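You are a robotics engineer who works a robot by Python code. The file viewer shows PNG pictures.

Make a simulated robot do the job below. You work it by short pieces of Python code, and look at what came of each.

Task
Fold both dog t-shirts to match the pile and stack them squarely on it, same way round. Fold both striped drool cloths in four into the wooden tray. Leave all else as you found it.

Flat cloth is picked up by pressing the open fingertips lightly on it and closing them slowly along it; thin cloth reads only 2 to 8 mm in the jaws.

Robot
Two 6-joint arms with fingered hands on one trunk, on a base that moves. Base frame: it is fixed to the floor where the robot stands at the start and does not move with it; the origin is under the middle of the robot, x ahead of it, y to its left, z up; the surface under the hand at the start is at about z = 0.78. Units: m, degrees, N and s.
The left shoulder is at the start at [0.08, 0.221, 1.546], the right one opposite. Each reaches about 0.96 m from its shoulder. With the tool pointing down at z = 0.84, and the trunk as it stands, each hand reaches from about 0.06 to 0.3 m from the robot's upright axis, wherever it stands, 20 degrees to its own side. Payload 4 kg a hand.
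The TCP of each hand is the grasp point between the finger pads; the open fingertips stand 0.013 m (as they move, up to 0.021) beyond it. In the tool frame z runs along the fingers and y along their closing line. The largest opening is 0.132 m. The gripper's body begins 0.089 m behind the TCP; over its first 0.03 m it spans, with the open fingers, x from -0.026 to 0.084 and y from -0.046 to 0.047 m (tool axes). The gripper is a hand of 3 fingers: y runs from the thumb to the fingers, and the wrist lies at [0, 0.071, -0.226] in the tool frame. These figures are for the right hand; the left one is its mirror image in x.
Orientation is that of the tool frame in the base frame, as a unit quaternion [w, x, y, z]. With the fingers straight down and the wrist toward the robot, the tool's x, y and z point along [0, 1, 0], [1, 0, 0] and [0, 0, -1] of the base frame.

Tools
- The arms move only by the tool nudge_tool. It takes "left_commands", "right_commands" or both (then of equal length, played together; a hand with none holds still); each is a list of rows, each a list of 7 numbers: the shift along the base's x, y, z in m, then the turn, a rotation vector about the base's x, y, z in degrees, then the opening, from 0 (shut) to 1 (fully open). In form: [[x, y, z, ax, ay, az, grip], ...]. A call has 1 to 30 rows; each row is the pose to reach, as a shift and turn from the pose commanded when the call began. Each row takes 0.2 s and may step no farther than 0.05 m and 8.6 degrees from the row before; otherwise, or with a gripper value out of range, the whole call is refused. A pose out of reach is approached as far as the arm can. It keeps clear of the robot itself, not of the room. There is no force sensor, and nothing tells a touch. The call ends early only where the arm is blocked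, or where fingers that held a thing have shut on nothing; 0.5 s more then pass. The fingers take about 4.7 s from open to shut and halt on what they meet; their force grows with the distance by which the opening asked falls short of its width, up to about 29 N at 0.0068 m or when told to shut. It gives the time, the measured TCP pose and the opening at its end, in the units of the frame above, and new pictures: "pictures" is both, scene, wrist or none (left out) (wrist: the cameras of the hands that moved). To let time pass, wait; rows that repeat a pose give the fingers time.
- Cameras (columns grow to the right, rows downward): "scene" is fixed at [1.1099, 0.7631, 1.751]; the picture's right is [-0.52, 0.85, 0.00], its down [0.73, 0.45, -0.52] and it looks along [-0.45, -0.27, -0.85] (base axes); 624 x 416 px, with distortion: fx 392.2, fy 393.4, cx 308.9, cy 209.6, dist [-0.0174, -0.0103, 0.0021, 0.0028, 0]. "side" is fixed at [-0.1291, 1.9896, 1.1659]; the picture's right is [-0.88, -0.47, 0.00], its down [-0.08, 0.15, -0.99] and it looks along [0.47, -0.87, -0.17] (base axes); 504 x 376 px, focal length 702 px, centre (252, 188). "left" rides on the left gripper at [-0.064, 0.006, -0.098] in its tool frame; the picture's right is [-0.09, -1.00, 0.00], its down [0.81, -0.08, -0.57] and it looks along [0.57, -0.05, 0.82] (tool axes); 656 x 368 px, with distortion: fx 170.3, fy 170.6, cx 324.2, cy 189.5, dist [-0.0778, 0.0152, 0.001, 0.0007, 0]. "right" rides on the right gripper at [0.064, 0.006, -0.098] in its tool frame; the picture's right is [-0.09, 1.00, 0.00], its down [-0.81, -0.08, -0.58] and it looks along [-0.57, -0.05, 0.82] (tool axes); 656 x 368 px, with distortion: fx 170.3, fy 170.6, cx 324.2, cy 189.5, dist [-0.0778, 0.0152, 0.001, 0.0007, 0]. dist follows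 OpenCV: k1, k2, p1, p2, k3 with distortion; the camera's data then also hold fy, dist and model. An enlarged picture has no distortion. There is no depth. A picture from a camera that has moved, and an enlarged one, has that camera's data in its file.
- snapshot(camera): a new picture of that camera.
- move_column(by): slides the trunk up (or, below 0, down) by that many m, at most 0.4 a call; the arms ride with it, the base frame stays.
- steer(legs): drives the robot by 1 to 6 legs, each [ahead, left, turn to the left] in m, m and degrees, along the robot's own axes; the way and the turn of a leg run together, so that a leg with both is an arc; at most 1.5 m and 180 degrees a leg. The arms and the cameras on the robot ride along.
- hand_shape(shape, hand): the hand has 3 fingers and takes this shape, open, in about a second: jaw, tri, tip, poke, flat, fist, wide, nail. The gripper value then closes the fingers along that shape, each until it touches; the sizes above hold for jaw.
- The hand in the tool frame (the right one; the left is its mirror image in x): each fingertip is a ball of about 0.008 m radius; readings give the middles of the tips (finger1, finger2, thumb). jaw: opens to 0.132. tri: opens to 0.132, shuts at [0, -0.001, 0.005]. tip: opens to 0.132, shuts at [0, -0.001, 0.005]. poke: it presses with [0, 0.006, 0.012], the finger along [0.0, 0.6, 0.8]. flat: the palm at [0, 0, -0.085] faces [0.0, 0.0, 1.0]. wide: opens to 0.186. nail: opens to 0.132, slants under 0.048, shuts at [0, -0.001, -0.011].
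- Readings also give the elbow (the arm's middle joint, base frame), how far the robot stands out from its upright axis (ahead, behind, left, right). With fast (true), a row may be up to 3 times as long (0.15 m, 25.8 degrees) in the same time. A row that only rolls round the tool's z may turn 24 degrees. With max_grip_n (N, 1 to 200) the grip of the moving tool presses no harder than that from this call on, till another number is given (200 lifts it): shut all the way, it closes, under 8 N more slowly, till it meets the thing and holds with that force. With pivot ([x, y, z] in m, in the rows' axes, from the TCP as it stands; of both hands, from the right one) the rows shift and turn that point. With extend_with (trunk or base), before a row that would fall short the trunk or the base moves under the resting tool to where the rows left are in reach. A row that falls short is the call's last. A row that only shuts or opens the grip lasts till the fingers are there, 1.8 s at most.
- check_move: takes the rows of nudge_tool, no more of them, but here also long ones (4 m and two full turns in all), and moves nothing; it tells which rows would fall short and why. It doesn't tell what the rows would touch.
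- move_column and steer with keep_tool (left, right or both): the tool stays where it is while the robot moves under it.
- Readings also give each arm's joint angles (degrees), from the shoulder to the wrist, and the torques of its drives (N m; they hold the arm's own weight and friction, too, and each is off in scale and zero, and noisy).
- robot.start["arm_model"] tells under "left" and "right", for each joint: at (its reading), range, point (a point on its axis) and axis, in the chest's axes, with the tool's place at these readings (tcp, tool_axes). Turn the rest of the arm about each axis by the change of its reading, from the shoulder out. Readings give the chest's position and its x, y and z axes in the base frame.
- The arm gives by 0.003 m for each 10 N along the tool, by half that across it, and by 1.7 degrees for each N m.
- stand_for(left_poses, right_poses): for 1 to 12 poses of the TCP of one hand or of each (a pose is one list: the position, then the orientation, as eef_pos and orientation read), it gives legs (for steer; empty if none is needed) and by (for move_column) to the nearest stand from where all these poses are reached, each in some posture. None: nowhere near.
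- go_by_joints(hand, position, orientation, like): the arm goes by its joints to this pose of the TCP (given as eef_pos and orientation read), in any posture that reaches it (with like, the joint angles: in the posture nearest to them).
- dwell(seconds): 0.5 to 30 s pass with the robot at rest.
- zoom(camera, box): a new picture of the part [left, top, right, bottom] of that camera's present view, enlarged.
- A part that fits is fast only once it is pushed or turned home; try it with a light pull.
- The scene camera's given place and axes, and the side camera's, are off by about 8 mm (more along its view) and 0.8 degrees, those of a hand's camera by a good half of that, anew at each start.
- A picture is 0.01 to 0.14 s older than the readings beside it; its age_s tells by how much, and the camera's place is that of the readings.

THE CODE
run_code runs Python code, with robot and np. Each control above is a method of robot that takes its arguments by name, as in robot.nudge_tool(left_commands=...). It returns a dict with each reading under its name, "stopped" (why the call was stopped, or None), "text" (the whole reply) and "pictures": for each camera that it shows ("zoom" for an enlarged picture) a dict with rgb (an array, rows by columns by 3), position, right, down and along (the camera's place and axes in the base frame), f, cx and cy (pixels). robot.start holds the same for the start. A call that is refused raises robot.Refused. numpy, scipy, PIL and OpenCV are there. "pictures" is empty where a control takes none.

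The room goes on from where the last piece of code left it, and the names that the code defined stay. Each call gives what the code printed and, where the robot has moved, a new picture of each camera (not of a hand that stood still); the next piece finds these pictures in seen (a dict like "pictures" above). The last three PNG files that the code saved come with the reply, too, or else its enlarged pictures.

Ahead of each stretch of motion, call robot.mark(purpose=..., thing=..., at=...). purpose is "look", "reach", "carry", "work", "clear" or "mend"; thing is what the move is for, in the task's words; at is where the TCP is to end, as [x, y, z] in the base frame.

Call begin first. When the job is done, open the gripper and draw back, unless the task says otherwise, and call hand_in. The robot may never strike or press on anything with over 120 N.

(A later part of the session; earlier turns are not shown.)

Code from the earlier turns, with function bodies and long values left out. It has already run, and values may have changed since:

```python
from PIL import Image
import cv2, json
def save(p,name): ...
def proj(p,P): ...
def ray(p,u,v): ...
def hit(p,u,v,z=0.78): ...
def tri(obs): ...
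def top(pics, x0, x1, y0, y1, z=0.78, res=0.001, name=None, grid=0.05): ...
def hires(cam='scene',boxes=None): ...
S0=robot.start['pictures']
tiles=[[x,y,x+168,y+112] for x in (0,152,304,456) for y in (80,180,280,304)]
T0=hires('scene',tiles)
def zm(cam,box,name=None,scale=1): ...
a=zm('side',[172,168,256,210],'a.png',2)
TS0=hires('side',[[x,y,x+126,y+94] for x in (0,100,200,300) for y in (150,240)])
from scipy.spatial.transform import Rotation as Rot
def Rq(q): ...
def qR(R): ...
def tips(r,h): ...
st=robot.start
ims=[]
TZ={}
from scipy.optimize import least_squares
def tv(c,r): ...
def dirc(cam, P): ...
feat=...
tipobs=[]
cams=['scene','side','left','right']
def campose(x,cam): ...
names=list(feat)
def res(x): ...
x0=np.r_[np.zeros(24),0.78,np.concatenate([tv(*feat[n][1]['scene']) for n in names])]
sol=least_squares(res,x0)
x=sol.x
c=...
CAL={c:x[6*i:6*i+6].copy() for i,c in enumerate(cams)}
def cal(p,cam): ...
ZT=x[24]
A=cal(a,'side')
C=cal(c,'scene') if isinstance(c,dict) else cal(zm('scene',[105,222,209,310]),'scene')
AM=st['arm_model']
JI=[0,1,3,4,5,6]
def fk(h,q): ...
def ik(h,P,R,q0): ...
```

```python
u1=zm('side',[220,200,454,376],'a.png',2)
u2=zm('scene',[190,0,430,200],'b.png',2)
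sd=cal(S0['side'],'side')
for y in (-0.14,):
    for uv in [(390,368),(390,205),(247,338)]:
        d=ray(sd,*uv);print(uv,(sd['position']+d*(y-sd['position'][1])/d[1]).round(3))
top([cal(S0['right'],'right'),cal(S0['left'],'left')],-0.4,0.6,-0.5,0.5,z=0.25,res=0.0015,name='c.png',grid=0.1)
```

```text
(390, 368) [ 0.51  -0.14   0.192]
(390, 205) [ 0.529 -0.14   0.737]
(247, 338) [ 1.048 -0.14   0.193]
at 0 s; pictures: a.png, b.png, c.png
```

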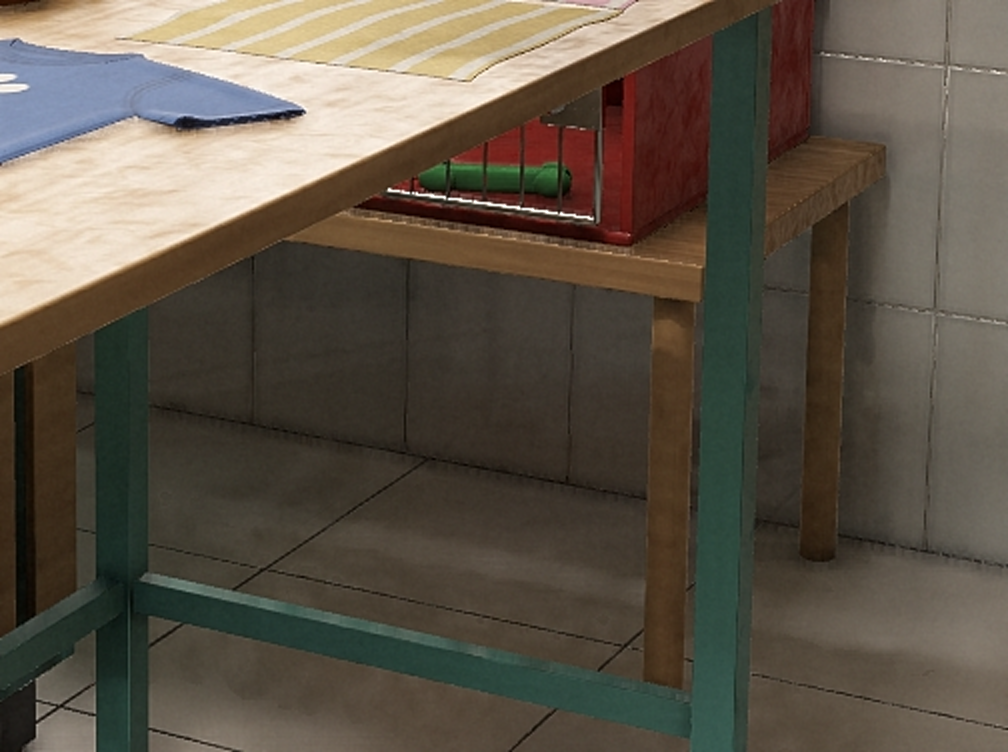

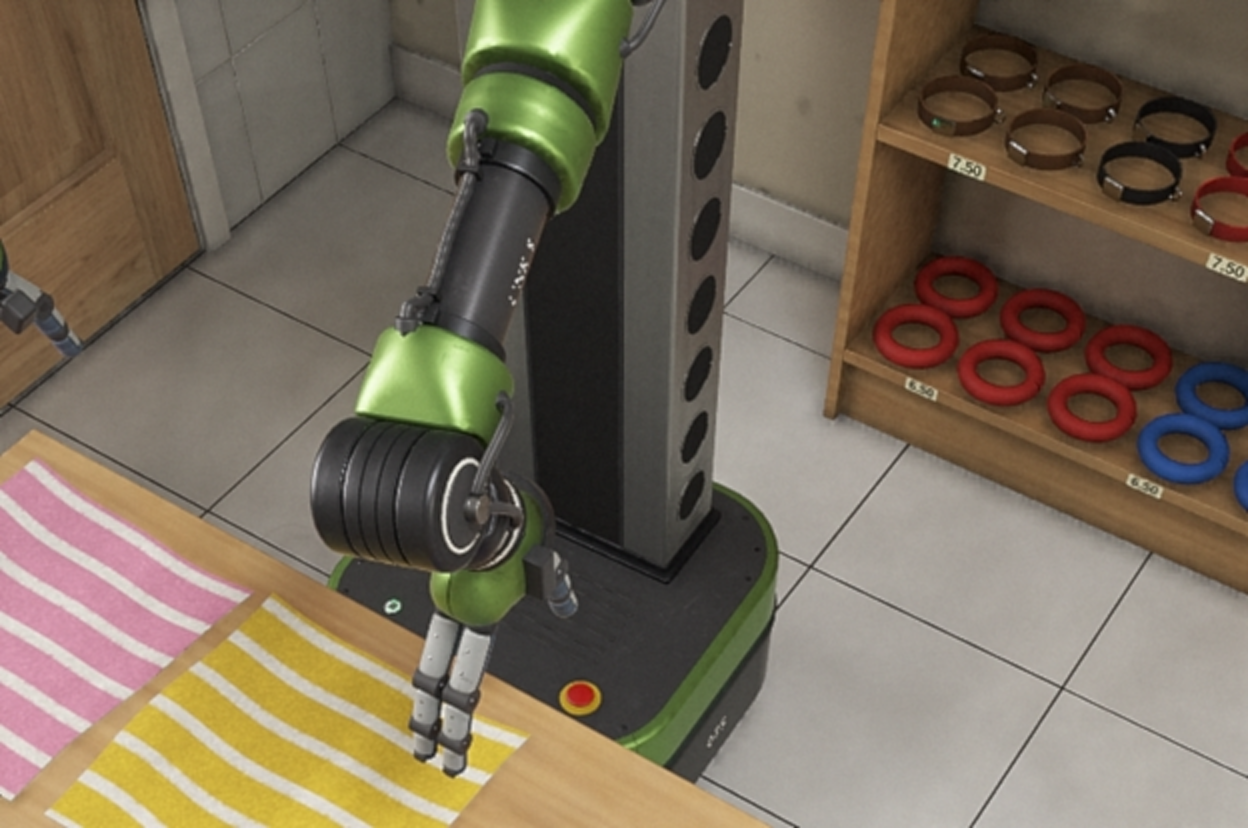

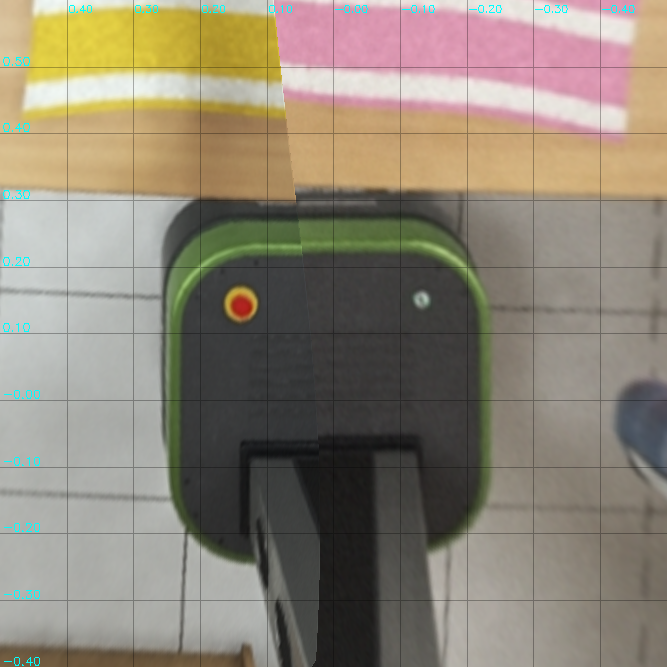

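```python
def Rx(a):return Rot.from_euler('x',a,degrees=True).as_matrix()
def Ry(a):return Rot.from_euler('y',a,degrees=True).as_matrix()
def Rz(a):return Rot.from_euler('z',a,degrees=True).as_matrix()
RD=np.array([[0,1,0],[1,0,0],[0,0,-1.]])
def ori(yaw=0,tilt=0,lean=0):
    # yaw: heading of thumb->fingers; tilt>0: fingertips swing toward the finger side; lean>0: tips swing to the left of that heading
    return Rz(yaw)@Rx(lean)@Ry(-tilt)@RD
ZP={}
for h in AM:
    p,R,pts=fk(h,[0]*6);ZP[h]=(p,R,pts)
    for k in range(6):
        q=[0]*6;q[k]=10;print(h,k,Rot.from_matrix(fk(h,q)[1]@R.T).as_rotvec(degrees=True).round(1),end='; ')
    print(R.T@(pts[4]-p))
SG={h:[np.sign(Rot.from_matrix(fk(h,[10*(i==k) for i in range(6)])[1]@ZP[h][1].T).as_rotvec()[[2,1,1,2,1,2][k]]) for k in range(6)] for h in AM}
LO=np.array([-107,-66,2,-164,-115,-172.]);HI=np.array([107,124,147,164,115,172.])
def aik(h,P,R,base):
    bx,by,hd,cz=base
    Rb=Rz(hd);Pc=Rb.T@(np.array(P)-np.array([bx,by,cz]))-np.array([0.005,0,0]);Rc=Rb.T@R
    p0,R0,pts=ZP[h];W=Pc+Rc@(R0.T@(pts[4]-p0));d=W-pts[1]
    a1=np.arctan2(d[1],d[0]);r=np.hypot(d[0],d[1]);D=np.hypot(r,d[2])
    u=pts[2]-pts[1];v=pts[4]-pts[2];L1=np.hypot(u[0],u[2]);L2=np.hypot(v[0],v[2])
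    if D>=L1+L2 or D<0.1: return [],D
    g=np.arctan2(r,-d[2]);al=np.arccos(np.clip((L1*L1+D*D-L2*L2)/(2*L1*D),-1,1));be=np.arccos(np.clip((L2*L2+D*D-L1*L1)/(2*L2*D),-1,1))
    a2=g-al-np.arctan2(u[0],-u[2]);a23=g+be-np.arctan2(v[0],-v[2])
    M=(Rz(np.degrees(a1))@Ry(-np.degrees(a23))).T@Rc@R0.T
    e=Rot.from_matrix(M).as_euler('ZYZ',degrees=True);out=[];s=SG[h]
    for e4,e5,e6 in (e,(e[0]+180,-e[1],e[2]+180)):
        w=lambda a:(a+180)%360-180
        out.append(np.array([s[0]*np.degrees(a1),-s[1]*np.degrees(a2),-s[2]*np.degrees(a23-a2),s[3]*w(e4),s[4]*e5,s[5]*w(e6)]))
    return out,D
def marg(q): return min((q-LO).min(),(HI-q).min())
for h in AM: print(aik(h,st[h+'_eef_pos'],Rq(st[h+'_orientation']),(0,0.002,0,1.546)),st[h+'_joint angles'])
for cz in (1.58,1.45,1.3):
  print('cz',cz)
  for yaw in (0,180,90):
    for reach in (0.2,0.3,0.4,0.5,0.6,0.7):
        s=''
        for t in range(-60,61,10):
            o,D=aik('left',[reach,0.14,0.80],ori(yaw,t),(0,0,0,cz))
            m=[marg(q) for q in o]
            s+=' '+('.' if not o or max(m)<0 else ('A' if m[0]>=0 else '')+('B' if m[1]>=0 else '')).ljust(2)
        print(yaw,reach,s)
```

```text
left 0 [-0. -0. 10.]; left 1 [ -0. -10.  -0.]; left 2 [ -0. -10.  -0.]; left 3 [-0. -0. 10.]; left 4 [  0. -10.  -0.]; left 5 [-0. -0. 10.]; [-4.16722918e-06  7.06716621e-02 -2.25576627e-01]
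right 0 [  0.   0. -10.]; right 1 [ -0. -10.  -0.]; right 2 [ -0. -10.  -0.]; right 3 [  0.   0. -10.]; right 4 [ -0. -10.  -0.]; right 5 [  0.   0. -10.]; [ 7.88692601e-06  7.06995406e-02 -2.25645092e-01]
([array([  13.36464329,   45.02033385,   19.9038352 ,   -8.84586389,
       -104.34645013,  -12.47224579]), array([ 13.36464329,  45.02033385,  19.9038352 , 171.15413611,
       104.34645013, 167.52775421])], np.float64(0.7192714472006771)) [13.5, 41.5, 0.0, 27.6, -9.0, -108.1, -13.2]
([array([ -11.24802647,   32.84136598,   42.27468523,    7.81642199,
       -114.41439791,   11.8440287 ]), array([ -11.24802647,   32.84136598,   42.27468523, -172.18357801,
        114.41439791, -168.1559713 ])], np.float64(0.6961241393548503)) [-11.3, 31.9, 0.0, 44.6, 7.9, -115.5, 12.1]
cz 1.58
0 0.2  .  .  .  .  .  A  A  A  A  A  A  A  . 
0 0.3  .  .  .  .  A  A  A  A  A  A  A  A  AB
0 0.4  .  .  .  .  .  A  A  A  A  A  A  A  A 
0 0.5  .  .  .  .  .  .  .  A  A  A  A  A  A 
0 0.6  .  .  .  .  .  .  .  .  .  .  A  A  A 
0 0.7  .  .  .  .  .  .  .  .  .  .  .  .  . 
180 0.2  .  .  .  .  AB AB AB AB A  A  A  A  A 
180 0.3  .  AB AB AB AB AB AB AB A  A  A  A  A 
180 0.4  .  AB AB AB AB AB AB A  A  A  A  .  . 
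180 0.5  .  .  AB AB AB AB AB A  A  .  .  .  . 
180 0.6  .  .  .  AB AB AB AB .  .  .  .  .  . 
180 0.7  .  .  .  .  .  .  .  .  .  .  .  .  . 
90 0.2  .  AB AB AB AB AB AB AB AB A  A  A  A 
90 0.3  .  .  AB AB AB AB AB AB AB A  A  A  A 
90 0.4  .  .  .  AB AB AB AB AB AB A  A  A  . 
90 0.5  .  .  .  .  .  AB AB AB AB A  .  .  . 
90 0.6  .  .  .  .  .  .  .  .  .  .  .  .  . 
90 0.7  .  .  .  .  .  .  .  .  .  .  .  .  . 
cz 1.45
0 0.2  .  .  .  .  .  .  .  A  A  A  A  A  . 
0 0.3  .  .  .  .  .  .  .  .  A  A  A  A  AB
0 0.4  .  .  .  .  .  .  .  .  A  A  A  A  A 
0 0.5  .  .  .  .  .  .  .  .  A  A  A  A  A 
0 0.6  .  .  .  .  .  .  .  A  A  A  A  A  A 
0 0.7  .  .  .  .  .  .  .  .  .  A  A  A  A 
180 0.2  .  .  .  .  AB AB AB AB A  A  A  A  A 
180 0.3  AB AB AB AB AB AB AB A  A  A  A  A  A 
180 0.4  AB AB AB AB AB AB A  A  A  A  A  A  A 
180 0.5  AB AB AB AB AB AB A  A  A  A  A  .  . 
180 0.6  AB AB AB AB AB A  A  A  A  A  .  .  . 
180 0.7  B  AB AB AB AB A  A  .  .  .  .  .  . 
90 0.2  .  .  .  .  AB AB AB AB AB A  A  A  A 
90 0.3  .  .  AB AB AB AB AB AB AB A  A  A  A 
90 0.4  .  AB AB AB AB AB AB AB AB A  A  A  A 
90 0.5  .  AB AB AB AB AB AB AB AB A  A  A  AB
90 0.6  .  .  .  .  AB AB AB AB AB A  A  A  . 
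90 0.7  .  .  .  .  .  .  .  .  .  .  .  .  . 
cz 1.3
0 0.2  .  .  .  .  .  .  .  .  .  A  A  A  . 
0 0.3  .  .  .  .  .  .  .  .  .  .  A  A  AB
0 0.4  .  .  .  .  .  .  .  .  .  .  A  A  A 
0 0.5  .  .  .  .  .  .  .  .  .  .  A  A  A 
0 0.6  .  .  .  .  .  .  .  .  .  .  A  A  A 
0 0.7  .  .  .  .  .  .  .  .  .  A  A  A  A 
180 0.2  .  .  .  .  AB AB AB AB A  A  A  .  . 
180 0.3  AB AB AB AB AB AB AB A  A  A  A  .  . 
180 0.4  AB AB AB AB AB AB A  A  A  A  A  .  . 
180 0.5  AB AB AB AB AB A  A  A  A  A  A  A  A 
180 0.6  AB AB AB AB A  A  A  A  A  .  .  .  . 
180 0.7  AB AB AB AB A  A  A  A  .  .  .  .  . 
90 0.2  .  .  .  .  .  AB AB AB AB A  A  A  . 
90 0.3  .  .  .  AB AB AB AB AB AB A  A  .  . 
90 0.4  .  AB AB AB AB AB AB AB AB A  A  A  AB
90 0.5  AB AB AB AB AB AB AB AB AB A  A  A  AB
90 0.6  AB AB AB AB AB AB AB AB AB A  A  A  AB
90 0.7  .  .  .  AB AB AB AB AB AB A  A  A  .
at 0 s; pictures: none, as the robot has not moved
```

```python
from scipy.spatial.transform import Slerp
ZT=0.7815
def track(h,poses,base,q0=None):
    qs=[];q=q0
    for P,R in poses:
        o,D=aik(h,P,R,base)
        if not o: return None
        if q is None: q=o[0]
        else:
            c=[]
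            for s in o:
                s=s.copy();s[[3,5]]+=360*np.round((q[[3,5]]-s[[3,5]])/360);c.append(s)
            q=min(c,key=lambda s:np.abs(s-q).sum())
        qs.append(q)
    return np.array(qs)
def score(qs):
    if qs is None: return -99
    return min((qs-LO).min(),(HI-qs).min(),np.abs(qs[:,4]).min()-5,qs[:,2].min()-25)
class Shirt:
    def __init__(s,o,ang): # o hem centre, ang heading of the u axis (v = u turned left)
        s.o=np.array(o[:2]);s.ang=ang;a=np.radians(ang);s.u=np.array([np.cos(a),np.sin(a)]);s.v=np.array([-np.sin(a),np.cos(a)])
    def P(s,u,v,z=0): return np.r_[s.o+u*s.u+v*s.v,ZT+z]
    def uv(s,P): d=np.array(P[:2])-s.o;return np.array([d@s.u,d@s.v])
RED=Shirt((0.8048,0.7636),-4.27)
def arc(S,u0,u1,v,hgt,t1,yaw0,yaw1,n=12):
    out=[]
    for s in np.linspace(0,1,n):
        out.append((S.P(u0+(u1-u0)*(1-np.cos(np.pi*s))/2,v,0.012+hgt*np.sin(np.pi*s)),ori(S.ang+yaw0+(yaw1-yaw0)*s,t1*s)))
    return out
best=[]
for bx in (0.3,0.35,0.4,0.44):
  for by in (0.6,0.66,0.72,0.77):
    for cz in (1.35,1.42,1.48,1.546):
        b=(bx,by,0,cz)
        sc=[score(track('left',arc(RED,-0.195,0.05,0.252,0.09,45,180,180),b)),score(track('right',arc(RED,-0.115,-0.02,0.025,0.045,45,180,180),b)),
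            score(track('left',arc(RED,0.195,-0.05,0.252,0.09,-40,180,180),b)),score(track('right',arc(RED,0.115,0.02,0.025,0.045,-40,180,180),b))]
        best.append((min(sc),b,np.round(sc)))
best.sort(key=lambda t:-t[0])
for b in best[:12]: print(b)
print(sorted(best,key=lambda t:-min(t[2][:2]))[:5]);print(sorted(best,key=lambda t:-min(t[2][2:]))[:5])
```

```text
(np.float64(17.696334152747966), (0.44, 0.6, 0, 1.42), array([18., 20., 27., 31.]))
(np.float64(11.097763039514348), (0.44, 0.66, 0, 1.42), array([11., 24., 18., 34.]))
(np.float64(10.746828919869074), (0.44, 0.66, 0, 1.48), array([11., 16., 23., 28.]))
(np.float64(9.867450301200279), (0.4, 0.66, 0, 1.42), array([10., 25., 18., 39.]))
(np.float64(9.089349346831057), (0.35, 0.6, 0, 1.35), array([10.,  9., 21., 29.]))
(np.float64(8.86191913313155), (0.35, 0.66, 0, 1.35), array([ 9., 18., 13., 41.]))
(np.float64(8.092090344235658), (0.4, 0.6, 0, 1.35), array([ 8., 17., 21., 36.]))
(np.float64(7.906121991079161), (0.4, 0.66, 0, 1.35), array([ 8., 15., 14., 39.]))
(np.float64(6.818307446864225), (0.44, 0.66, 0, 1.35), array([ 7., 13., 15., 34.]))
(np.float64(6.62491928971923), (0.44, 0.6, 0, 1.35), array([ 7., 15., 22., 31.]))
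(np.float64(6.415545610209204), (0.3, 0.66, 0, 1.35), array([ 8.,  6., 14., 29.]))
(np.float64(4.0155130162440855), (0.44, 0.72, 0, 1.42), array([ 4., 23.,  9., 37.]))
[(np.float64(17.696334152747966), (0.44, 0.6, 0, 1.42), array([18., 20., 27., 31.])), (np.float64(11.097763039514348), (0.44, 0.66, 0, 1.42), array([11., 24., 18., 34.])), (np.float64(10.746828919869074), (0.44, 0.66, 0, 1.48), array([11., 16., 23., 28.])), (np.float64(9.867450301200279), (0.4, 0.66, 0, 1.42), array([10., 25., 18., 39.])), (np.float64(9.089349346831057), (0.35, 0.6, 0, 1.35), array([10.,  9., 21., 29.]))]
[(np.float64(17.696334152747966), (0.44, 0.6, 0, 1.42), array([18., 20., 27., 31.])), (np.float64(2.6355565638359053), (0.4, 0.6, 0, 1.42), array([16.,  3., 26., 25.])), (np.float64(10.746828919869074), (0.44, 0.66, 0, 1.48), array([11., 16., 23., 28.])), (np.float64(-8.820736004899949), (0.4, 0.66, 0, 1.48), array([ 9., -9., 23., 23.])), (np.float64(6.62491928971923), (0.44, 0.6, 0, 1.35), array([ 7., 15., 22., 31.]))]
at 0 s; pictures: none, as the robot has not moved
```

```python
from scipy.interpolate import PchipInterpolator
H=('left','right');GM=0.132
CM={};LAST=[st]
def state_of(r,h,near=None):
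    R=Rq(r[h+'_orientation'])@RD.T
    yaw,lean,mt=Rot.from_matrix(R).as_euler('ZXY',degrees=True)
    if near is not None: yaw+=360*round((near[3]-yaw)/360)
    return np.r_[r[h+'_eef_pos'],yaw,-mt,lean,r[h+'_opening'] if near is None else near[6]]
def sync(r,hs=H):
    LAST[0]=r
    for h in hs: CM[h]=state_of(r,h,CM.get(h))
sync(st)
def base_now():
    r=LAST[0];b=r['robot x, y, heading'];return (b[0],b[1],b[2],r['chest position'][2])
def qnow(h): return np.array(LAST[0][h+'_joint angles'])[JI]
def pose(s): return s[:3],ori(s[3],s[4],s[5])
def W(P,yaw,tilt=0,g=0.0,lean=0): return np.r_[P,yaw,tilt,lean,g]
def spline(h,keys,start=None):
    # keys: [(row number, state)]
    s0=CM[h] if start is None else start
    t=[-1e3,0]+[k for k,_ in keys]+[1e3];v=[s0,s0]+[s for _,s in keys]+[keys[-1][1]]
    return PchipInterpolator(t,np.array(v))(np.arange(1,keys[-1][0]+1))
def rows(h,S,s0=None):
    p0,R0=pose(CM[h] if s0 is None else s0)
    return [[float(v) for v in np.r_[s[:3]-p0,Rot.from_matrix(pose(s)[1]@R0.T).as_rotvec(degrees=True),np.clip(s[6]/GM,0,1)]] for s in S]
def vet(h,S,base=None,q0=None,start=None,show=True):
    s0=CM[h] if start is None else start
    A=np.vstack([s0,S]);dp=np.linalg.norm(np.diff(A[:,:3],axis=0),axis=1).max()
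    da=max(np.degrees(Rot.from_matrix(pose(a)[1]@pose(b)[1].T).magnitude()) for a,b in zip(A[1:],A[:-1]))
    qs=track(h,[pose(s) for s in A],base or base_now(),qnow(h) if q0 is None else q0)
    if show:
        if qs is None: print(h,'UNREACHABLE',round(dp,3),round(da,1))
        else: print(h,'step',round(dp,3),round(da,1),'margin',np.minimum(qs-LO,HI-qs).min(0).round(),'min|q5|',np.abs(qs[:,4]).min().round(),'dq',np.abs(np.diff(qs,axis=0)).max().round(),'end',qs[-1].round())
    return qs
def report(r):
    for h in H:
        s=state_of(r,h,CM[h]);print(h,s[:3].round(4),s[3:6].round(1),'err',((s[:3]-CM[h][:3])*1000).round(1),'open',r[h+'_opening'],'tipz',(tips(r,h)[:,2]-0.008-ZT).round(4),'q',r[h+'_joint angles'])
    print('t',r['time_s'],'base',r['robot x, y, heading'],'cz',r['chest position'][2],'stopped',r['stopped'])
def play(L=None,R=None,quiet=False,**kw):
    S={h:np.array(s) for h,s in zip(H,(L,R)) if s is not None}
    n=max(len(s) for s in S.values())
    for h in S:
        if len(S[h])<n: S[h]=np.vstack([S[h]]+[S[h][-1]]*(n-len(S[h])))
    k=int(np.ceil(n/30));edges=np.round(np.linspace(0,n,k+1)).astype(int)
    for a,b in zip(edges[:-1],edges[1:]):
        r=robot.nudge_tool(**{h+'_commands':rows(h,S[h][a:b]) for h in S},pictures='none',**kw)
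        LAST[0]=r
        if r['stopped']:
            print('STOP',r['text'][:600]);sync(r,list(S));report(r);raise RuntimeError('stopped')
        for h in S: CM[h]=S[h][b-1].copy()
    if not quiet: report(r)
    return r
def chk(L=None,R=None):
    kw={}
    for h,s in zip(H,(L,R)):
        if s is not None:
            idx=np.unique(np.round(np.linspace(0,len(s)-1,min(30,len(s)))).astype(int));kw[h+'_commands']=rows(h,np.array(s)[idx])
    print(robot.check_move(**kw)['text'])
print(CM)
L=spline('left',[(14,W([0.42,0.40,0.99],88,5,0.07)),(29,W([0.26,0.40,1.0],172,0,0.034))])
R=spline('right',[(14,W([0.42,-0.04,0.99],88,5,0.07)),(29,W([0.29,0.12,1.0],172,0,0.034))])
vet('left',L);vet('right',R);chk(L,R)
```

```text
{'left': array([ 0.5797   ,  0.3575   ,  0.9056   , -0.       , -0.1620813,
        0.       ,  0.1318   ]), 'right': array([ 5.56400000e-01, -1.11300000e-01,  9.03300000e-01,  8.09832587e-02,
        1.61966679e-01, -1.14463932e-04,  1.31800000e-01])}
left step 0.018 8.4 margin [ 48.  41.  16. 126. -12.  57.] min|q5| 85.0 dq 8.0 end [ 59. -25. 127.  37. -85. 115.]
right step 0.018 8.4 margin [ 39.  65.  40. 125. -13.  62.] min|q5| 93.0 dq 8.0 end [ -68.   -0.  106.  -39.  -93. -110.]
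left hand would fall short: row 4, 5, 6, 7, 8, 9, 10, 11, 12, 13, 14, 15, 16, 17, 18, 19, 20, 21, 22, 23, 24, 25, 26, 27, 28, 29 (row 4: joint 5 at its end (1 is at the shoulder); short by 0.011 m and 4.0 degrees; another posture of the arm reaches the last pose; with extend_with the robot looks for a place from which the rows are in reach)
right hand would fall short: row 2, 3, 4, 5, 6, 7, 8, 9, 10, 11, 12, 13, 14, 15, 16, 17, 18, 19, 20, 21, 22, 23, 24, 25, 26, 27, 28, 29 (row 2: joint 5 at its end (1 is at the shoulder); short by 0.006 m and 3.0 degrees; another posture of the arm reaches the last pose; with extend_with the robot looks for a place from which the rows are in reach)
left fingertips at the last pose, as now bent (base frame): [[0.186, 0.421, 0.997], [0.183, 0.397, 0.997], [0.332, 0.389, 0.998]]
right fingertips at the last pose, as now bent (base frame): [[0.214, 0.118, 0.996], [0.217, 0.141, 0.996], [0.363, 0.109, 0.997]]
at 0 s; pictures: scene, side
```

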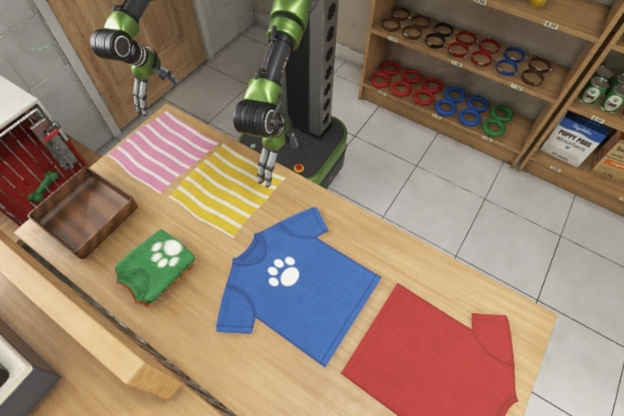

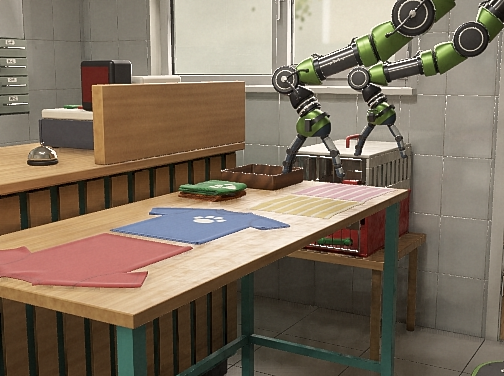

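```python
L=spline('left',[(5,W([0.57,0.36,0.905],14,14,0.11)),(17,W([0.46,0.39,0.93],92,15,0.06)),(30,W([0.29,0.40,1.0],170,0,0.034))])
R=spline('right',[(5,W([0.555,-0.10,0.903],14,16,0.11)),(17,W([0.46,0.0,0.93],92,15,0.06)),(30,W([0.31,0.12,1.0],170,0,0.034))])
vet('left',L);vet('right',R);chk(L,R)
```

```text
left step 0.019 8.1 margin [ 54.  44.  16. 129.   5.  53.] min|q5| 84.0 dq 12.0 end [ 53. -22. 125.  35. -84. 119.]
right step 0.021 8.1 margin [ 42.  67.  40. 125.   0.  61.] min|q5| 92.0 dq 7.0 end [ -65.    1.  104.  -39.  -92. -111.]
every row is in reach
left fingertips at the last pose, as now bent (base frame): [[0.217, 0.424, 0.997], [0.213, 0.4, 0.997], [0.362, 0.386, 0.998]]
right fingertips at the last pose, as now bent (base frame): [[0.234, 0.12, 0.996], [0.238, 0.144, 0.996], [0.382, 0.106, 0.997]]
at 0 s; pictures: scene, side
```

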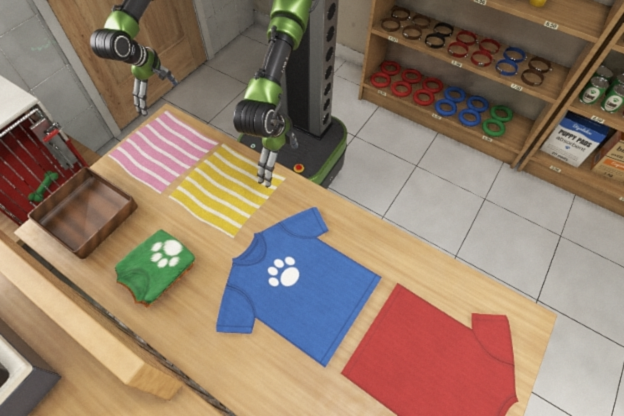

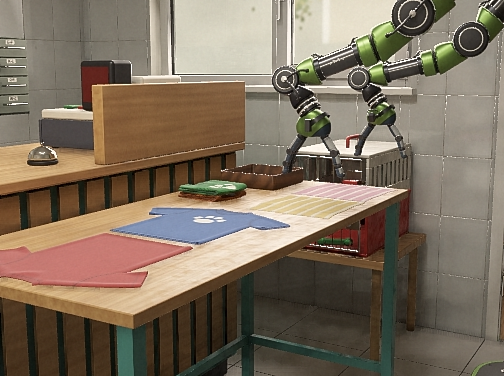

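```python
off=np.array([0.44,0.62,-0.116])
Lt=np.vstack([L[::3],L[-1],W(RED.P(-0.2,0.252,0.012)-off,175.7,0,0.034)]);Rt=np.vstack([R[::3],R[-1],W(RED.P(-0.12,0.025,0.012)-off,175.7,0,0.034)])
chk(Lt,Rt)
robot.mark(purpose='reach',thing='red dog t-shirt',at=RED.P(-0.2,0.252,0.012).tolist())
play(L,R)
r=robot.move_column(by=-0.116);sync(r);report(r)
print(r['left_fingertips'],r['right_fingertips'],r['stands out'])
```

```text
every row is in reach
left fingertips at the last pose, as now bent (base frame): [[0.109, 0.426, 0.907], [0.107, 0.402, 0.907], [0.257, 0.403, 0.907]]
right fingertips at the last pose, as now bent (base frame): [[0.171, 0.17, 0.906], [0.173, 0.194, 0.906], [0.32, 0.171, 0.907]]
left [0.2879 0.3993 1.0016] [170.    0.3   0.2] err [-2.1 -0.7  1.6] open 0.0342 tipz [0.2074 0.2074 0.2083] q [54.0, -22.1, 0.0, 125.7, 35.3, -84.8, 118.9]
right [0.3089 0.1196 1.0009] [1.699e+02 1.000e-01 2.000e-01] err [-1.1 -0.4  0.9] open 0.0341 tipz [0.2058 0.2064 0.2081] q [-65.7, 1.4, 0.0, 104.0, -38.5, -93.2, -110.7]
t 7.1 base [-0.0001, 0.0021, 0.2] cz 1.5464 stopped None
left [0.2874 0.3994 0.8865] [170.    0.3   0.2] err [0. 0. 0.] open 0.0342 tipz [0.0923 0.0927 0.0932] q [54.1, -22.1, 0.0, 125.8, 35.3, -85.0, 118.8]
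right [0.3085 0.1188 0.8854] [1.699e+02 1.000e-01 2.000e-01] err [0. 0. 0.] open 0.0341 tipz [0.0903 0.0909 0.0926] q [-65.7, 1.3, 0.0, 104.2, -38.5, -93.3, -110.8]
t 9.2 base [-0.0001, 0.0021, 0.2] cz 1.4304 stopped None
[[-0.0117, 0.0262, 0.0048], [0.0111, 0.0258, 0.0045], [-0.0003, -0.0266, 0.0037]] [[0.0126, 0.0261, 0.0057], [-0.0116, 0.0251, 0.005], [-0.0001, -0.026, 0.0032]] [0.38, 0.29, 0.49, 0.32]
at 9 s; pictures: scene, right, left, side
```

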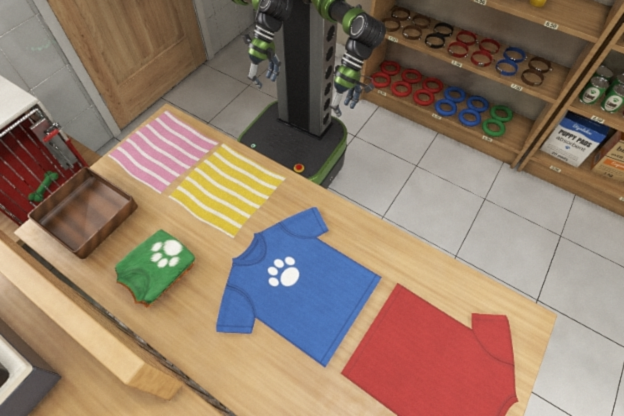

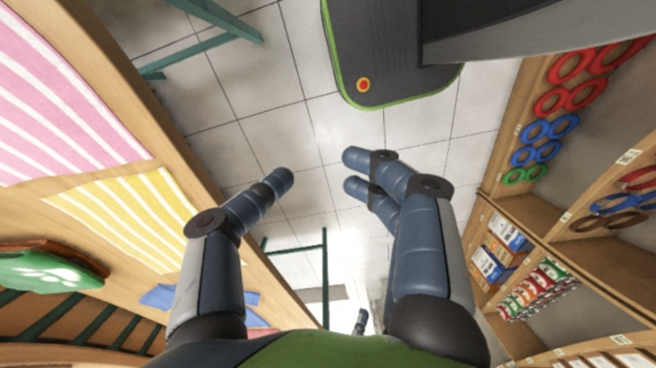

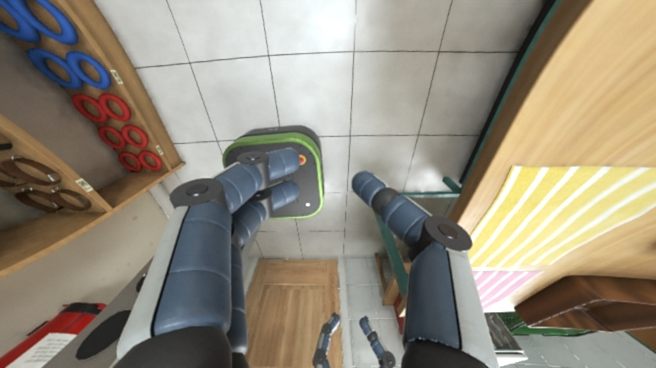

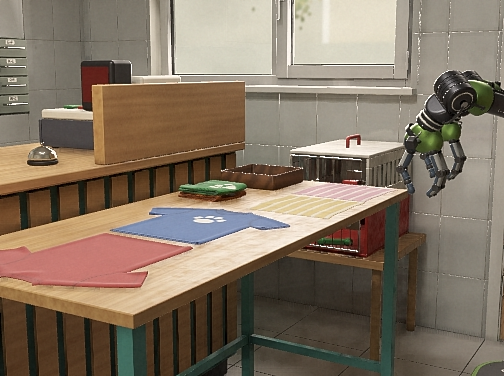

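```python
r=robot.steer(legs=[[0.44,0.615,0]]);sync(r);report(r)
def snap(cam): return cal(robot.snapshot(camera=cam)['pictures'][cam],cam)
def wr(h,full=False):
    bs=[[x,y,x+236,y+133] for x in (0,210,420) for y in (0,118,235)]
    return [cal(p,h) for p in hires(h,bs)]
def sc(): return [cal(p,'scene') for p in hires('scene',tiles)]
def sdv(): return [cal(p,'side') for p in hires('side',[[x,y,x+126,y+94] for x in (0,100,200,300) for y in (150,240)])]
WL=wr('left');WR=wr('right')
top(WL,0.55,1.1,0.68,1.2,z=ZT+0.004,res=0.0007,name='a.png')
top(WR,0.55,1.1,0.68,1.2,z=ZT+0.004,res=0.0007,name='b.png')
```

```text
left [0.7325 1.0091 0.8867] [169.8   0.2   0. ] err [0. 0. 0.] open 0.0342 tipz [0.0925 0.0928 0.0934] q [53.9, -22.3, 0.0, 125.9, 35.3, -84.7, 118.7]
right [0.7524 0.7291 0.8851] [1.697e+02 1.000e-01 2.000e-01] err [0. 0. 0.] open 0.0341 tipz [0.09   0.0906 0.0923] q [-65.8, 1.3, 0.0, 104.2, -38.6, -93.2, -110.7]
t 13.5 base [0.4468, 0.6122, -0.3] cz 1.4304 stopped None
at 13 s; pictures: scene, right, left, side, a.png, b.png
```

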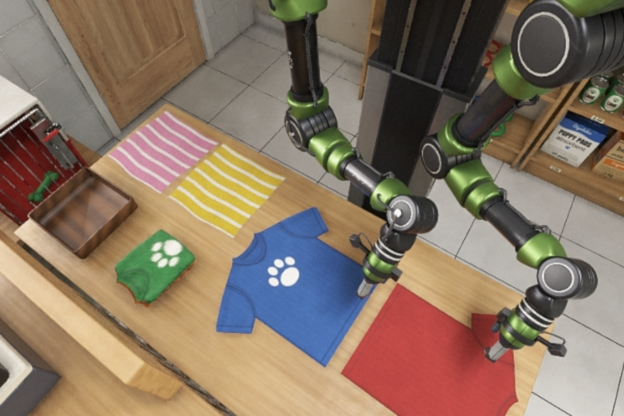

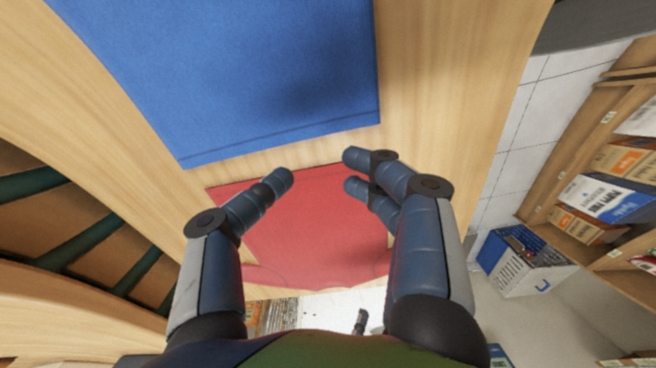

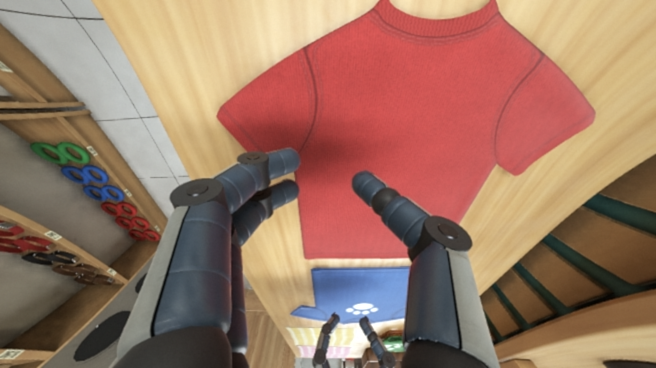

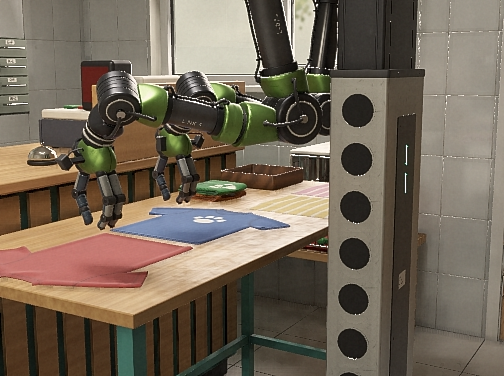

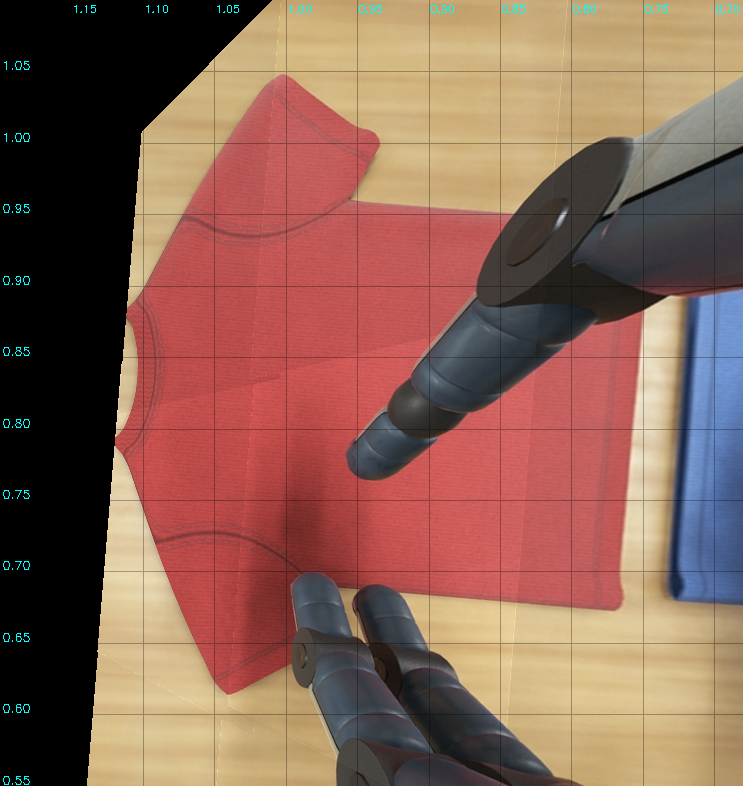

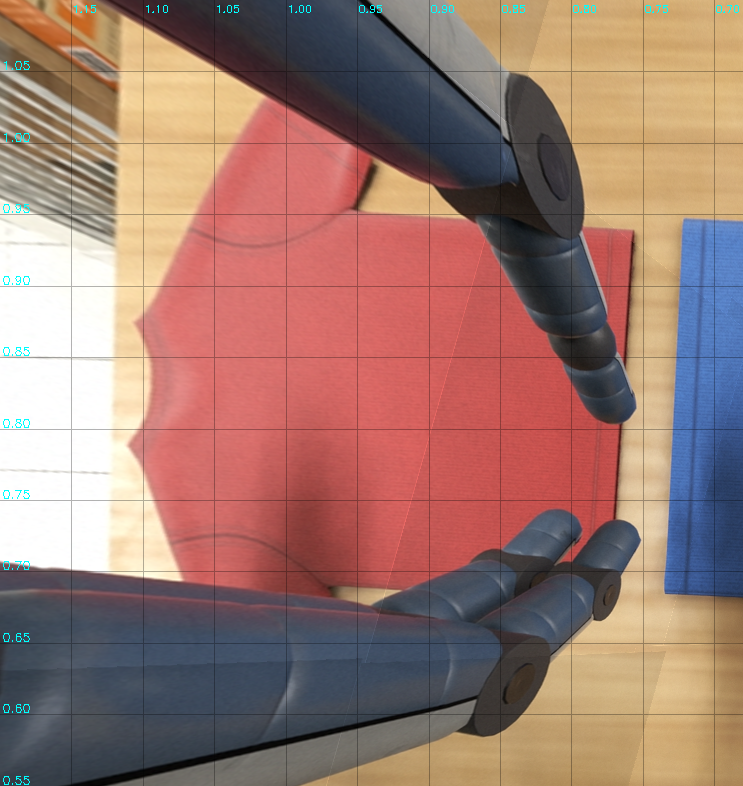

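```python
def tipview(name='a.png',cams_=('scene','side'),hs=H,ws=(52,45)):
    out=[];Z={}
    for cam,w in zip(cams_,ws):
        row=[]
        for h in hs:
            T=tips(LAST[0],h);c=proj(cal(S0[cam],cam),T).mean(0)
            hh=w*2/3 if cam=='scene' else w*0.746
            Hh,Ww=S0[cam]['rgb'].shape[:2];c[0]=np.clip(c[0],w,Ww-w);c[1]=np.clip(c[1],hh+1,Hh-hh-1)
            p0=zm(cam,[int(c[0]-w),int(c[1]-hh),int(c[0]+w),int(c[1]+hh)]);p=cal(p0,cam);Z[cam,h]=p0
            im=p['rgb'].copy()
            for u in proj(p,T): cv2.circle(im,(int(round(u[0])),int(round(u[1]))),2,(0,255,255),-1)
            o=np.zeros((416,624,3),np.uint8);o[:im.shape[0],:im.shape[1]]=im[:416,:624];row.append(o)
        out.append(np.hstack(row))
    Image.fromarray(np.vstack(out)).save(name);return Z
TZ1=tipview()
ims=[]
for h in H:
    p=cal(zm(h,[240,120,420,221]),h);im=p['rgb'].copy()
    for u in proj(p,tips(LAST[0],h)): cv2.circle(im,(int(round(u[0])),int(round(u[1]))),2,(0,255,255),-1)
    ims.append(im)
Image.fromarray(np.hstack(ims)).save('b.png')
```

```text
at 13 s; pictures: a.png, b.png
```

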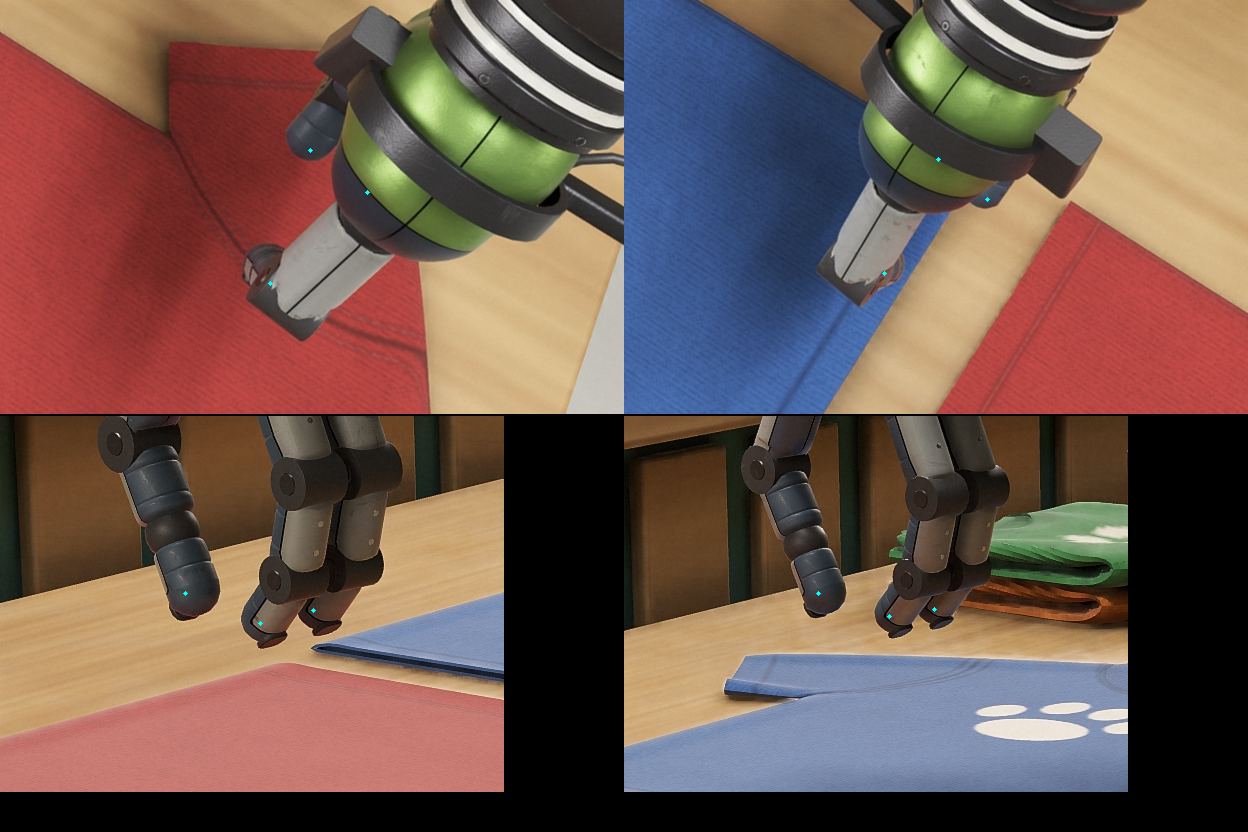

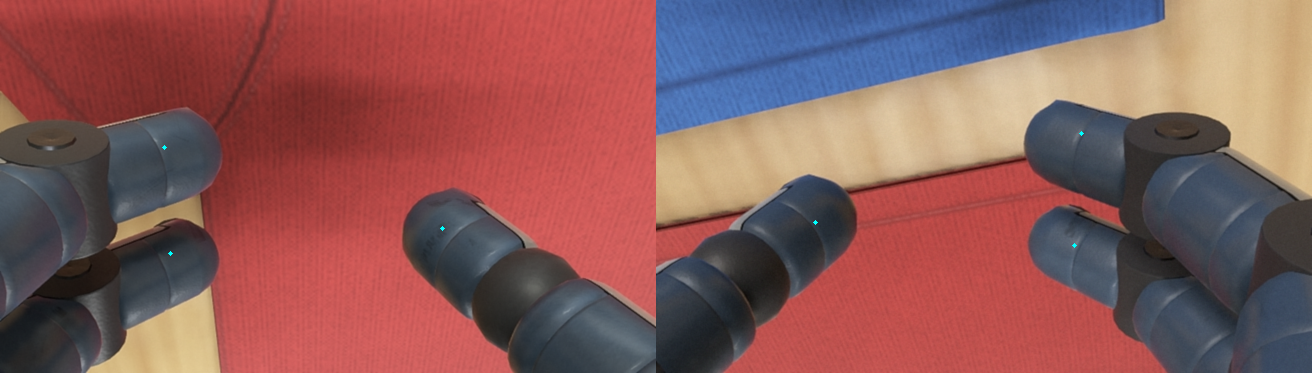

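```python
RED=Shirt((0.808,0.765),-4.4);Y=RED.ang+180
robot.mark(purpose='reach',thing='red dog t-shirt, near sleeve and hem corner',at=RED.P(-0.1875,0.25,0.012).tolist())
L=spline('left',[(8,W(RED.P(-0.1875,0.25,0.035),Y,0,0.032)),(13,W(RED.P(-0.1875,0.25,0.0125),Y,0,0.032))])
R=spline('right',[(8,W(RED.P(-0.1175,0.025,0.035),Y,0,0.028)),(13,W(RED.P(-0.1175,0.025,0.0125),Y,0,0.028))])
vet('left',L);vet('right',R)
tq0=[LAST[0][h+'_joint torques'] for h in H]
r=play(L,R)
for h in H: print(r[h+'_fingertips'],r[h+'_joint torques'])
print(tq0)
def handview(name='b.png',box=(220,110,440,234),hs=H):
    Image.fromarray(np.hstack([zm(h,list(box))['rgb'] for h in hs])).save(name)
tipview();handview()
```

```text
left step 0.021 1.1 margin [ 28.  39.  21. 124.  29.  54.] min|q5| 82.0 dq 5.0 end [ 79. -27. 113.  40. -82.  93.]
right step 0.02 1.1 margin [ 30.  67.  43. 124.  22.  62.] min|q5| 83.0 dq 3.0 end [-77.   7.  82. -40. -83. -96.]
left [0.6403 1.0296 0.7958] [ 1.755e+02  1.000e-01 -1.000e-01] err [0.1 1.  1.8] open 0.032 tipz [0.0008 0.0015 0.0023] q [77.7, -26.4, 0.0, 113.4, 39.9, -82.4, 94.1]
right [0.694  0.8001 0.7954] [ 1.754e+02 -2.000e-01 -1.000e-01] err [1.2 1.2 1.4] open 0.0269 tipz [0.0005 0.0002 0.0018] q [-76.8, 7.1, 0.0, 82.1, -39.9, -83.7, -96.2]
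t 16.4 base [0.4469, 0.6124, -0.3] cz 1.4306 stopped None
[[-0.0114, 0.024, 0.0056], [0.0121, 0.0241, 0.0048], [-0.0004, -0.0257, 0.004]] [2.49, 0.64, -0.45, 4.88, -0.06, -0.05, 0.11]
[[0.0123, 0.022, 0.0053], [-0.0119, 0.0222, 0.0056], [0.0, -0.0219, 0.0042]] [-0.11, 12.62, -0.07, 6.06, -0.32, 0.12, -0.05]
[[2.21, 2.44, -0.26, 7.34, 0.33, 0.13, 0.17], [0.45, 12.52, 0.05, 8.06, -0.56, 0.26, -0.09]]
at 16 s; pictures: scene, right, left, side, a.png, b.png
```

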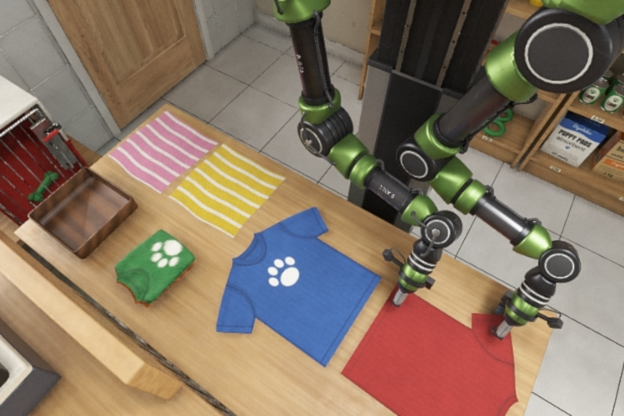

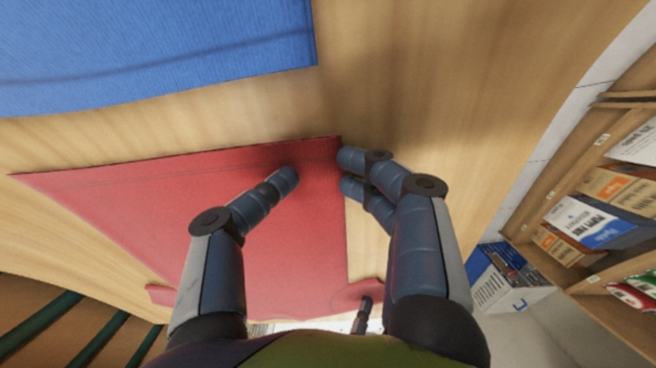

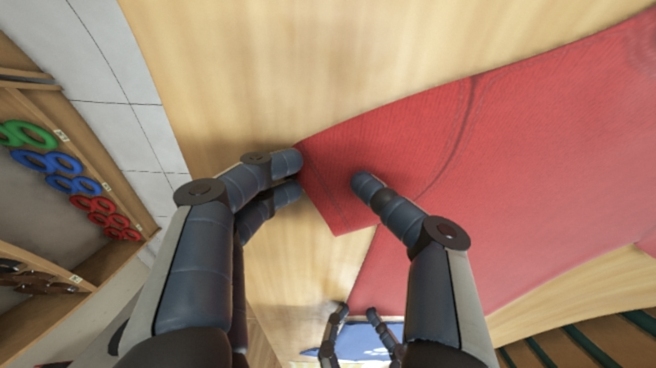

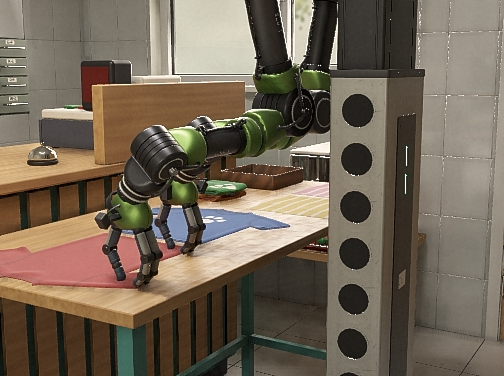

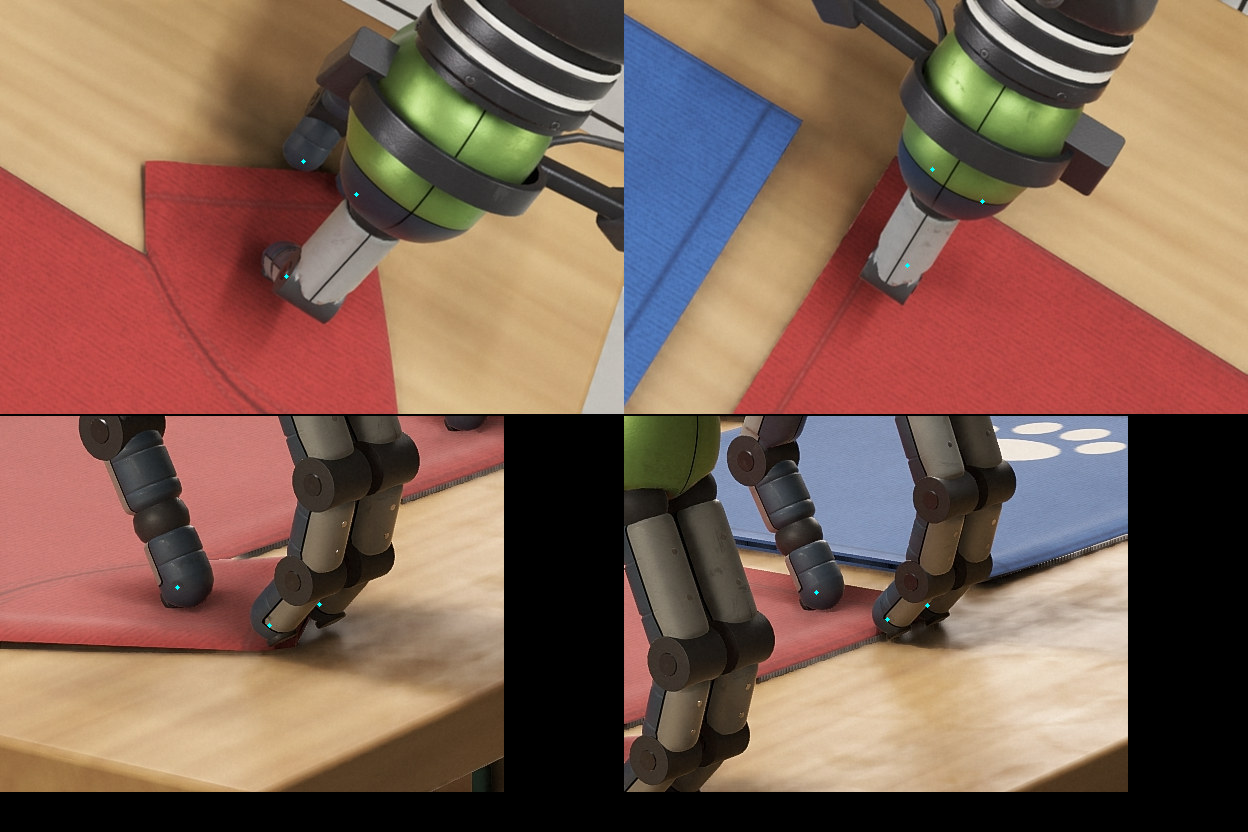

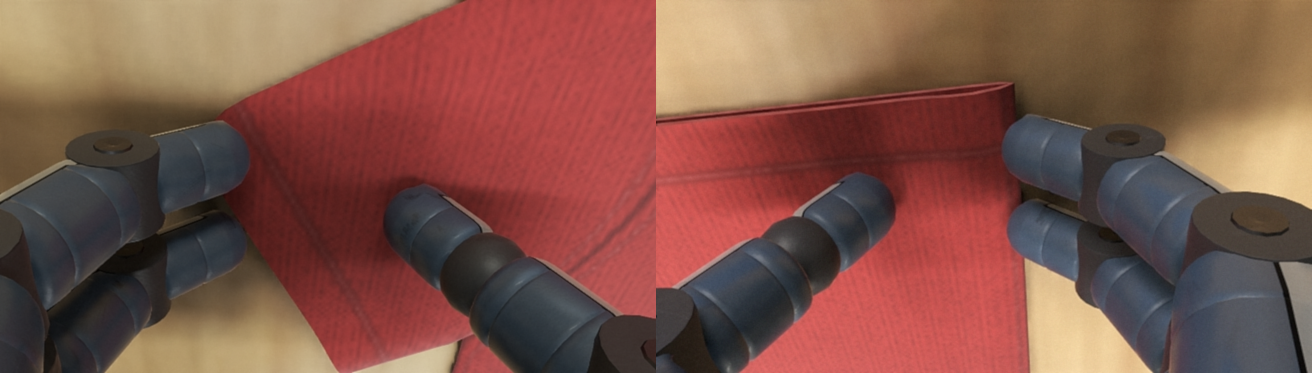

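```python
def closing(h,anchor,dz=-0.002,n=8,tail=3,gend=0.005):
    # anchor: +1 thumb stays, -1 fingers stay, 0 middle stays
    s=CM[h].copy();g0=s[6];yv=pose(s)[1][:,1];out=[]
    a=s.copy();a[2]+=dz;out+= [a.copy()]
    for k in range(1,n+1):
        g=g0*(1-k/n);b=a.copy();b[6]=g
        b[:3]+=-anchor*yv*(g0-max(g,gend))/2
        out.append(b)
    return np.array(out+[out[-1]]*tail)
r=play(closing('left',1),closing('right',1))
for h in H: print(r[h+'_fingertips'],r[h+'_joint torques'])
tipview();handview()
```

```text
left [0.6539 1.029  0.7928] [175.5   0.3   0. ] err [0.2 1.4 0.8] open 0.0107 tipz [0.0006 0.0004 0.0041] q [73.8, -25.9, 0.0, 112.6, 39.4, -79.8, 97.1]
right [0.7044 0.7993 0.7931] [ 1.754e+02 -1.000e-01 -1.000e-01] err [0.2 1.2 1.1] open 0.008 tipz [0.0009 0.001  0.0052] q [-75.3, 7.4, 0.0, 81.4, -39.7, -82.5, -97.0]
t 19.3 base [0.4469, 0.6124, -0.3] cz 1.4305 stopped None
[[-0.0117, 0.0084, 0.0027], [0.0122, 0.0071, 0.0029], [-0.0003, -0.0044, -0.0008]] [2.22, 0.58, -0.73, 5.56, 0.33, 0.02, 0.06]
[[0.0121, 0.0058, 0.0027], [-0.0119, 0.0078, 0.0026], [-0.0001, -0.0041, -0.0016]] [0.54, 12.34, -0.01, 6.59, -0.66, -0.01, -0.1]
at 19 s; pictures: scene, right, left, side, a.png, b.png
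```

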